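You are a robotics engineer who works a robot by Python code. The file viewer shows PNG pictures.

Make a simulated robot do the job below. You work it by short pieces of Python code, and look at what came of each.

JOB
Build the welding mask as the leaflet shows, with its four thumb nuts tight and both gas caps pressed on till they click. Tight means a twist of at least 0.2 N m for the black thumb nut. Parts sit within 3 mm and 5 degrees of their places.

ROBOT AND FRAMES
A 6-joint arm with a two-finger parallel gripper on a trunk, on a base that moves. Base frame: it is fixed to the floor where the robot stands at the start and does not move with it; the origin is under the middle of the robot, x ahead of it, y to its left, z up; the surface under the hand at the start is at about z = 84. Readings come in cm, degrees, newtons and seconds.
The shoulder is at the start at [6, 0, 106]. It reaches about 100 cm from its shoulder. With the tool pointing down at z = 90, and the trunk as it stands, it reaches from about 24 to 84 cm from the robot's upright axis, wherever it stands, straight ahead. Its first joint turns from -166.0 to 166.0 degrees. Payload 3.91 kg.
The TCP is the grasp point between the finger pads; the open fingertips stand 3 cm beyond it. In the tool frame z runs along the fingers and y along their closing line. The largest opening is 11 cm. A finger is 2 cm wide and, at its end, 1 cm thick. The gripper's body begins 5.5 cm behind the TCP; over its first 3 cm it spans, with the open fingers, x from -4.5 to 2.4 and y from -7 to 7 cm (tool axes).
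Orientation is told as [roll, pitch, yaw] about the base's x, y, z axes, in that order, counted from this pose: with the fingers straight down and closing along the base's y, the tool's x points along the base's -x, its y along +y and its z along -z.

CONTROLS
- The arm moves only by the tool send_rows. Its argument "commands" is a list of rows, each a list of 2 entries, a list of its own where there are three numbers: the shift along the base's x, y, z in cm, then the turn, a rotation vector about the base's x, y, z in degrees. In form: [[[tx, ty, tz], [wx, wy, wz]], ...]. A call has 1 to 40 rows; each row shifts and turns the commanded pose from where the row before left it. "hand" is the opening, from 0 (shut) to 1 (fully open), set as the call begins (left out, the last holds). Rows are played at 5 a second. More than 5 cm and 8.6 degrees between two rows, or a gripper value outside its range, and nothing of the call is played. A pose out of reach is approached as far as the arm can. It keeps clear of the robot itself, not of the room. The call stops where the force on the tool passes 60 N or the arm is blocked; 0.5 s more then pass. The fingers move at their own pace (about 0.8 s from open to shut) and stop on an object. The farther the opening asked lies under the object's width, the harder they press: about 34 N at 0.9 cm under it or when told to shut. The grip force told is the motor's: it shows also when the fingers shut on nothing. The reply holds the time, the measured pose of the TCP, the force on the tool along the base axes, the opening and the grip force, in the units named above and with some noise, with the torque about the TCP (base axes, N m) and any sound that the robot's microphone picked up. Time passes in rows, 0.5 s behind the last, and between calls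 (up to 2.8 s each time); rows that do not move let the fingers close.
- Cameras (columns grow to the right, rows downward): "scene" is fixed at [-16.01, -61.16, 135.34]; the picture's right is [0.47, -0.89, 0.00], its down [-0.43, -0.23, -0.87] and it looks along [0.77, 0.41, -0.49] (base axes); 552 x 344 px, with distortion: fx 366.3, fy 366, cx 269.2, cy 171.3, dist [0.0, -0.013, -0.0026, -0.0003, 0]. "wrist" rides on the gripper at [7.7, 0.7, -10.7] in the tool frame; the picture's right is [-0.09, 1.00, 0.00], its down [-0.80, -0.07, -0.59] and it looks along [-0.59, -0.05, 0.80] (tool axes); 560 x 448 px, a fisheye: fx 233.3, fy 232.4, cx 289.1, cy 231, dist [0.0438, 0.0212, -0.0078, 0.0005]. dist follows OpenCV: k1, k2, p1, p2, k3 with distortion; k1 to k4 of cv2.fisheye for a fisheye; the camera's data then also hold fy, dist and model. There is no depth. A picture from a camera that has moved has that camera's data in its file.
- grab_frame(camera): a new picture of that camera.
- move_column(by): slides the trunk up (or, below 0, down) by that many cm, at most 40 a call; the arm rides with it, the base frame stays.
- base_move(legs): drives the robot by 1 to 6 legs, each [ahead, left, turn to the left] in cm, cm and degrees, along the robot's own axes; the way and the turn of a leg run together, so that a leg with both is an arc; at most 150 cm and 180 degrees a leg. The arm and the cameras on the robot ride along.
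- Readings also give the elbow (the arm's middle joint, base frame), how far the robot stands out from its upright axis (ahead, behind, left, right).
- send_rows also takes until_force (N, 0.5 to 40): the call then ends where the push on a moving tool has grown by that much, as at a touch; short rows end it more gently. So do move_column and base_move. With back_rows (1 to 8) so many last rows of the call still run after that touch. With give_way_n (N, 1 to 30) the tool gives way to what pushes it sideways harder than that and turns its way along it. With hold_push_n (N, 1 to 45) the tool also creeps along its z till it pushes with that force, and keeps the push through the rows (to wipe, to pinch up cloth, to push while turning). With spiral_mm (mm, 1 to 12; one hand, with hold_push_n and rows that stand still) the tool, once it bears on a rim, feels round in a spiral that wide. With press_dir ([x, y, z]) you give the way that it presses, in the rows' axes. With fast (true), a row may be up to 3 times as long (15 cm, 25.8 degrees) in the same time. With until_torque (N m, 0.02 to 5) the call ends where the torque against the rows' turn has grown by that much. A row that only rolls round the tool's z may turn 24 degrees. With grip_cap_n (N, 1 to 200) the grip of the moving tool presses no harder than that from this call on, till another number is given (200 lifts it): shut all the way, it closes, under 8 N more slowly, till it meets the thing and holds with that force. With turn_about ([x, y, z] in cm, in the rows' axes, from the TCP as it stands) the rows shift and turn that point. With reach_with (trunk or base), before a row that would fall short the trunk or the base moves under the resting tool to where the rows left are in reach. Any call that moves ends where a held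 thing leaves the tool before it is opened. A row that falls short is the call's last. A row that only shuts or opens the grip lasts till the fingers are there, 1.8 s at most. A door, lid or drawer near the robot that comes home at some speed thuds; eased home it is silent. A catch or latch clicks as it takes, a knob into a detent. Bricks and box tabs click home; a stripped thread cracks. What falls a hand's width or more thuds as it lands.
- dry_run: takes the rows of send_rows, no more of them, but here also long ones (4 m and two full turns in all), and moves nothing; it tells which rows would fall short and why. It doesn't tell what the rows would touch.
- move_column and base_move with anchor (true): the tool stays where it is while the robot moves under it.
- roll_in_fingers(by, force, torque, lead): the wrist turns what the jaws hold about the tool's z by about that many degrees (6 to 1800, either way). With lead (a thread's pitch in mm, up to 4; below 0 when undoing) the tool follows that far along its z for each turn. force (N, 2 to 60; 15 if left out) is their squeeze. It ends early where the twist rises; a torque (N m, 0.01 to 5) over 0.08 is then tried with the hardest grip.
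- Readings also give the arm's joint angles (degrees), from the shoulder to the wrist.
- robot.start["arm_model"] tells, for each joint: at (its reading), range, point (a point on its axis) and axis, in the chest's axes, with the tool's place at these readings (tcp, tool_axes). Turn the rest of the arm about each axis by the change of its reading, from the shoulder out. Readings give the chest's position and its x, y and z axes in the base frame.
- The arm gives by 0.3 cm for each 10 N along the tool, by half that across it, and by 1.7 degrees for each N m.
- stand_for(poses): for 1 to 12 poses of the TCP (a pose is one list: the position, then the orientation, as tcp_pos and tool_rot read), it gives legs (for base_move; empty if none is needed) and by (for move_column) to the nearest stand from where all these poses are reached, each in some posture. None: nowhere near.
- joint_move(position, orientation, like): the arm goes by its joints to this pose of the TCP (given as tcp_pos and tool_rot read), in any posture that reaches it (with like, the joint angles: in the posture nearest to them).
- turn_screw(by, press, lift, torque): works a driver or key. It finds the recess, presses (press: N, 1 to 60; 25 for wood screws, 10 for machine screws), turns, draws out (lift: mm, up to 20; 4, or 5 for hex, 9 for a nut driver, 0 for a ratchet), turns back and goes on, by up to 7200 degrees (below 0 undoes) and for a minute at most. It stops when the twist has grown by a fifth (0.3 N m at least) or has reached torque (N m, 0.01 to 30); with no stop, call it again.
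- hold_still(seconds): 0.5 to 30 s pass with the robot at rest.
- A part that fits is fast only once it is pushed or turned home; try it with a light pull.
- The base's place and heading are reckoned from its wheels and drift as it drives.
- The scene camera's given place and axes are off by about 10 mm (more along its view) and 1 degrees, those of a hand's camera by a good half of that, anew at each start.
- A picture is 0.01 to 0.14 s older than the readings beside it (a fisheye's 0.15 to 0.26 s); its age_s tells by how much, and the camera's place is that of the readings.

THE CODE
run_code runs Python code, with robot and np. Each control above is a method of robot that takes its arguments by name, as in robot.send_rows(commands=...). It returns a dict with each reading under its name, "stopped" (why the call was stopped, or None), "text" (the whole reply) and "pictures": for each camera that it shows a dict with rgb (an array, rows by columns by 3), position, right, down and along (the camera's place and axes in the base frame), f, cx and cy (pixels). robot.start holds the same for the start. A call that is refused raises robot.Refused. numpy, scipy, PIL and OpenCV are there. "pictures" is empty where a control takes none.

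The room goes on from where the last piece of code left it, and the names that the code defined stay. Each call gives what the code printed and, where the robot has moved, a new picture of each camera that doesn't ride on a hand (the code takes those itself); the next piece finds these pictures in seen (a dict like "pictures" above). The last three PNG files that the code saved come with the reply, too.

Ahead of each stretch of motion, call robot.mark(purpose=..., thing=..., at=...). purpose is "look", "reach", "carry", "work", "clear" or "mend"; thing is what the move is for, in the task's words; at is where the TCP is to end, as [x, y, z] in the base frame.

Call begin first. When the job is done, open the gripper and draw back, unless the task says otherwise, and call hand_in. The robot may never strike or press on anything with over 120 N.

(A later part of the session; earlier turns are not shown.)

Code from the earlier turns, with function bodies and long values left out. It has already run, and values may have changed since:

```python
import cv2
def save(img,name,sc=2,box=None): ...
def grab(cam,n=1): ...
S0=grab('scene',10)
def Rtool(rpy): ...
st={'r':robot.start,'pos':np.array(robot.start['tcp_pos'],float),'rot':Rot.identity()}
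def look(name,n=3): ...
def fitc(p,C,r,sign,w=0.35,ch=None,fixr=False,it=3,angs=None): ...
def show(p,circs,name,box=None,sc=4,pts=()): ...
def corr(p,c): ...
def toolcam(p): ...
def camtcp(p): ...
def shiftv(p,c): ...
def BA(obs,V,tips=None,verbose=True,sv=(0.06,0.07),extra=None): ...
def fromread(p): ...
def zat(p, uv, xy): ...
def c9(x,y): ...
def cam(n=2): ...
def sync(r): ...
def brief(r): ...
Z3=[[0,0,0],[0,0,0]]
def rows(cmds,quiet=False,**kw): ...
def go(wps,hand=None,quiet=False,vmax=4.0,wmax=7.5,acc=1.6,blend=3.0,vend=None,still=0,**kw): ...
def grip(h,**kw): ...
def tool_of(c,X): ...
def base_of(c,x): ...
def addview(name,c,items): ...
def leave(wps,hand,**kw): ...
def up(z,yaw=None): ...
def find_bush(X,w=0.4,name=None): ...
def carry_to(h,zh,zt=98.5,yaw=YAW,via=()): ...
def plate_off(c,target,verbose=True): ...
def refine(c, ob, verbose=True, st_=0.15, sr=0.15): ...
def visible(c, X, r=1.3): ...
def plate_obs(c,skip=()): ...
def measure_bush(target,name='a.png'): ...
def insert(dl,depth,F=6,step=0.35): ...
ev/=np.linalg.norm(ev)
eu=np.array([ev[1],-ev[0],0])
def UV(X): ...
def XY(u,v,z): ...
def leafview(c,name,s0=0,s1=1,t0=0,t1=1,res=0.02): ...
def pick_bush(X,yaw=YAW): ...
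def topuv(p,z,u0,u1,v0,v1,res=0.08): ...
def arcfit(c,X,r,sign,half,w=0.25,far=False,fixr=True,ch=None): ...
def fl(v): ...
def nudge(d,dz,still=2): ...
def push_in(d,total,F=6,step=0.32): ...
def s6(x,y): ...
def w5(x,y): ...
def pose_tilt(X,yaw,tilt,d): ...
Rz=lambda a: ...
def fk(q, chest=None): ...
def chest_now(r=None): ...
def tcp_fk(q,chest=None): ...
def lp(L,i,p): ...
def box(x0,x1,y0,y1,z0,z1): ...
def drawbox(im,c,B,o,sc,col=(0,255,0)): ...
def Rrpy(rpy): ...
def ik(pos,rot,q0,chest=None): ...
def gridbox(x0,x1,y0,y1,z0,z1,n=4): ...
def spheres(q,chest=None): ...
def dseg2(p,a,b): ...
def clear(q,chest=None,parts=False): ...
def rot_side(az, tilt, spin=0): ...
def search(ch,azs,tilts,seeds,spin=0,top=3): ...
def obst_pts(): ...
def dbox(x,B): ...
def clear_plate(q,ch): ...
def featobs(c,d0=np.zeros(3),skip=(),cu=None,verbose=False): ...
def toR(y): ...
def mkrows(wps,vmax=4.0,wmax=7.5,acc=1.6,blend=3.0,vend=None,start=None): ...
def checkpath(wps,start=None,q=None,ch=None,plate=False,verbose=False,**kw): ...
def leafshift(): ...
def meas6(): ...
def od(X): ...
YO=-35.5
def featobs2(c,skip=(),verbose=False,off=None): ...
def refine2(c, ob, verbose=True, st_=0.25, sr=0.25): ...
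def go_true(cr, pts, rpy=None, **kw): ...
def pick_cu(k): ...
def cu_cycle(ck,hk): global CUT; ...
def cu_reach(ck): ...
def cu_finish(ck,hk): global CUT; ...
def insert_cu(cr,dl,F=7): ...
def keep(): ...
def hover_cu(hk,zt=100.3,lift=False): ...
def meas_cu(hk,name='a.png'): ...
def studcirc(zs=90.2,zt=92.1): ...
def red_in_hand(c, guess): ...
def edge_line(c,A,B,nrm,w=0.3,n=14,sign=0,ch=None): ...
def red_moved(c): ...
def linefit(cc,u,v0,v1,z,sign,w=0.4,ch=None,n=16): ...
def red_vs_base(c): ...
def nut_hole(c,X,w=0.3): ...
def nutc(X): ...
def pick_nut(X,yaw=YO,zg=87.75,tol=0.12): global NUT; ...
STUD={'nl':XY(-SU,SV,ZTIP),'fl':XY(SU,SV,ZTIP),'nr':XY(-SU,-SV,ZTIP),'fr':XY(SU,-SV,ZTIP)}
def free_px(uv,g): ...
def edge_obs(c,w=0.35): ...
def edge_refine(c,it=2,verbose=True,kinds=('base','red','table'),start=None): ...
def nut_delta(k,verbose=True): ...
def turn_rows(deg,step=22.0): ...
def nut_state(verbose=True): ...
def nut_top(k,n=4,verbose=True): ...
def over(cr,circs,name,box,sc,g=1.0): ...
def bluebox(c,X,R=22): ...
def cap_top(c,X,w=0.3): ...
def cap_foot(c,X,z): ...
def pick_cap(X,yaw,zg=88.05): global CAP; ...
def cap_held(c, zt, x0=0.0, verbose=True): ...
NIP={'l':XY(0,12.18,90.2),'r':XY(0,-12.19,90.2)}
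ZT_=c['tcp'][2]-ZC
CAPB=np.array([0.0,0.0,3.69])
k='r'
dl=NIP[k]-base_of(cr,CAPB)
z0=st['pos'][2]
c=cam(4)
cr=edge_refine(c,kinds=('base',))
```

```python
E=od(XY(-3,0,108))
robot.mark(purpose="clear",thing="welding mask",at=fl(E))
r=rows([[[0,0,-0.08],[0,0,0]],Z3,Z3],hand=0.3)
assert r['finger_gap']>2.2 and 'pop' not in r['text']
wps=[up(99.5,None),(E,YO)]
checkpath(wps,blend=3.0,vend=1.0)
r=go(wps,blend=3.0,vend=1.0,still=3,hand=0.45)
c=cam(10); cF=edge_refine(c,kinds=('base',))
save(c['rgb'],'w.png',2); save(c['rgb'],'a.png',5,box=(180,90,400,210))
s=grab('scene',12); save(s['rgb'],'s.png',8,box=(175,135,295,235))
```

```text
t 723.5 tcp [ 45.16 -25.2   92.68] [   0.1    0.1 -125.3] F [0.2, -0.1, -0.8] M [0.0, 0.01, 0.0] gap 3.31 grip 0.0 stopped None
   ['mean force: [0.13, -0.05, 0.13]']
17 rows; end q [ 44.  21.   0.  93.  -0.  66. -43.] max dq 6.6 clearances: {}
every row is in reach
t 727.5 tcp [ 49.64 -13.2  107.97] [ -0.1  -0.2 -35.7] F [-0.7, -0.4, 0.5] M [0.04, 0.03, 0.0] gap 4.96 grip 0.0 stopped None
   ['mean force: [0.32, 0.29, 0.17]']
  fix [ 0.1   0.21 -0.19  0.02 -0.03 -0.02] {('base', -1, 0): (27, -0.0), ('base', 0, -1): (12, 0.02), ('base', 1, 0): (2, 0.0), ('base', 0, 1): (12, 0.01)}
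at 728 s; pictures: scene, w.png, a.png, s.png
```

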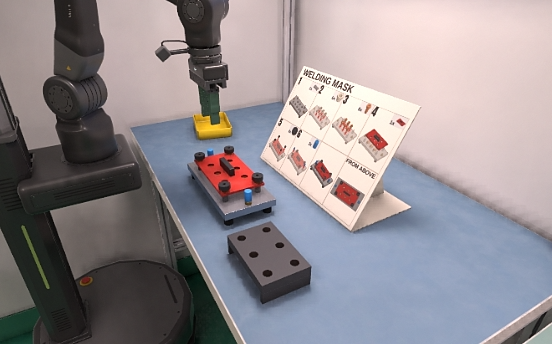

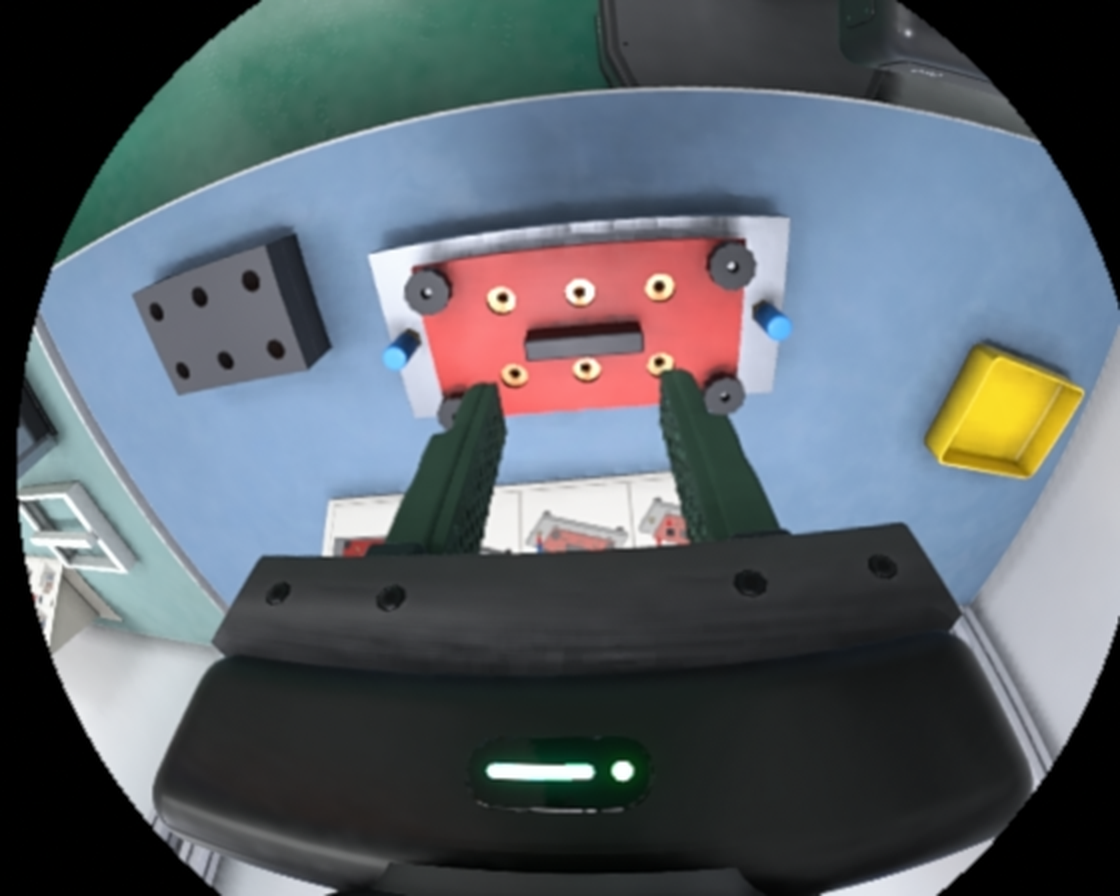

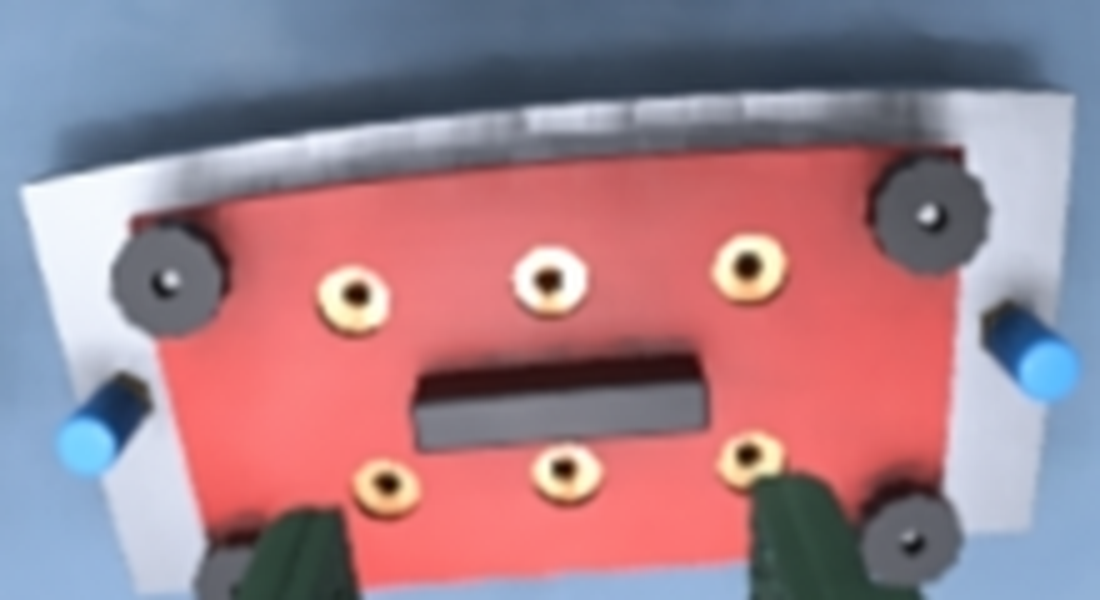

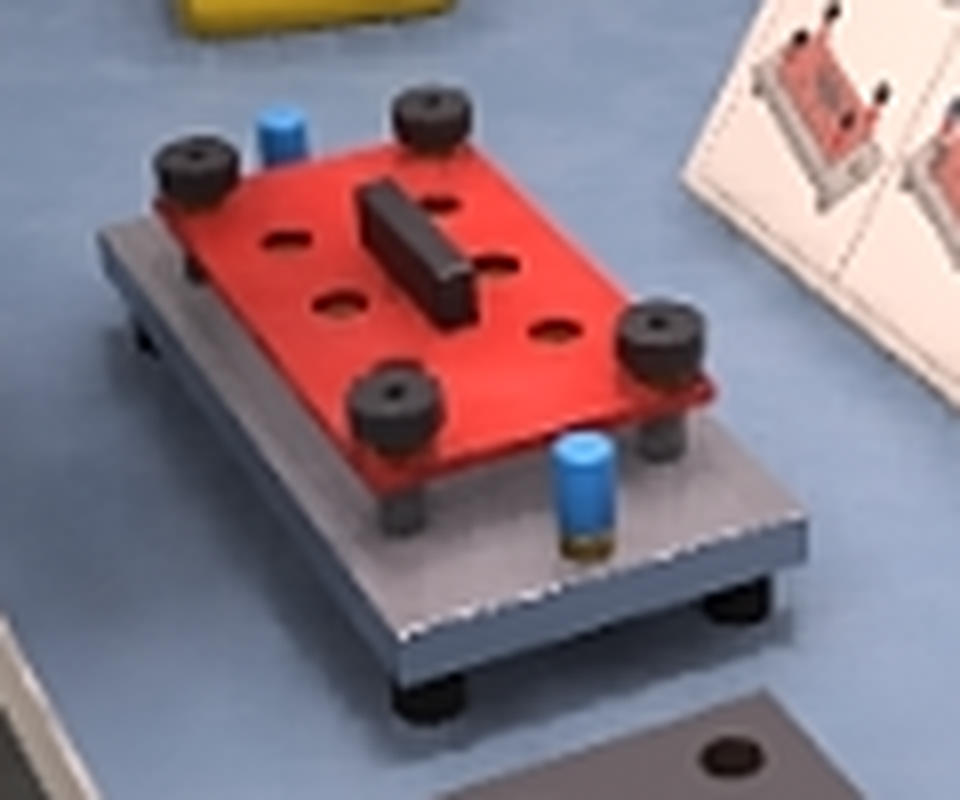

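```python
def on_axis(cr,P0,S):
    P=cr['position']; d=P0-P; t=np.dot((S-P)[:2],d[:2])/np.dot(d[:2],d[:2]); return P+t*d
for k_ in 'lr':
    f=cap_top(cF,[NIP[k_][0],NIP[k_][1],91.55],0.3); print('cap',k_,UV(on_axis(cF,f[0],NIP[k_])),round(f[1],2))
for k_ in ('nl','nr','fl'):
    S=STUD[k_]; g=arcfit(cF,[S[0],S[1],92.72],1.31,0,180,0.2,fixr=False); print('nut',k_,UV(g[0]),round(g[1],2))
print(leafshift())
both=np.hstack([S0['rgb'][90:344,120:430],s['rgb'][90:344,120:430]]); save(both,'s.png',2)
def shift(b):
    a=cv2.cvtColor(S0['rgb'],cv2.COLOR_RGB2GRAY)[b[1]:b[3],b[0]:b[2]].astype(np.float32); d=cv2.cvtColor(s['rgb'],cv2.COLOR_RGB2GRAY)[b[1]:b[3],b[0]:b[2]].astype(np.float32)
    return np.round(cv2.phaseCorrelate(a,d,cv2.createHanningWindow(a.shape[::-1],cv2.CV_32F))[0],2)
print('base',shift((215,205,255,232)),'rack',shift((245,280,315,305)),'tray',shift((190,122,238,144)))
```

```text
cap l [ 0.01 12.17 91.58] 0.82
cap r [  0.02 -12.17  91.6 ] 0.82
nut nl [-4.17  8.62 92.72] 1.32
nut nr [-4.16 -8.58 92.72] 1.33
nut fl [ 4.11  8.63 92.72] 1.33
[[-0.03, 0.5], [-0.0, -0.0], [0.06, -0.05]]
base [-0.02  0.35] rack [-0.01  0.5 ] tray [-0.09  0.23]
at 728 s; pictures: s.png
```

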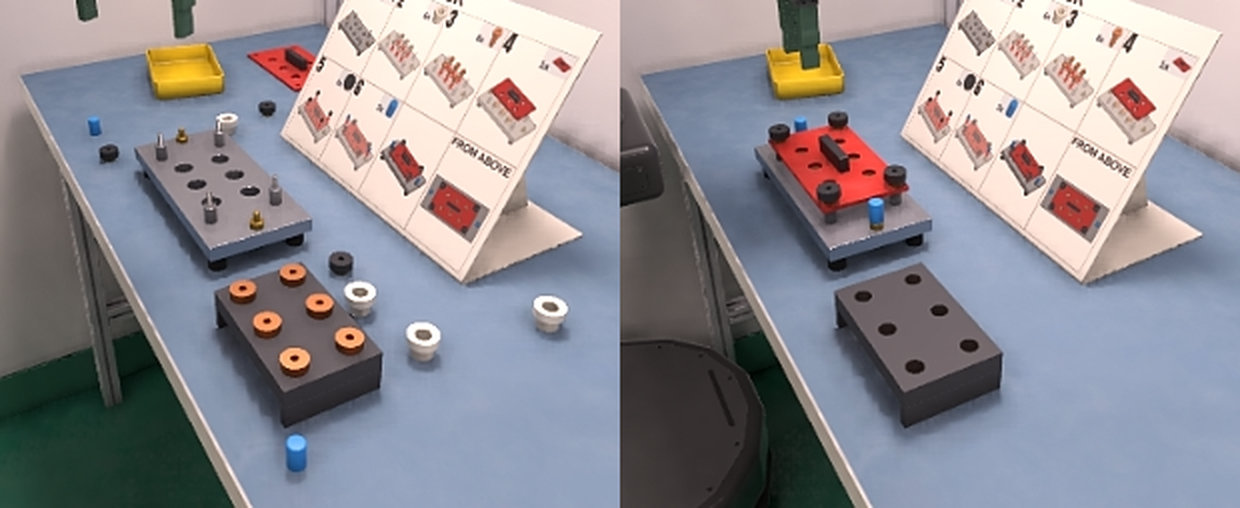

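Request:
hand_in()

```text
Handed in.
```

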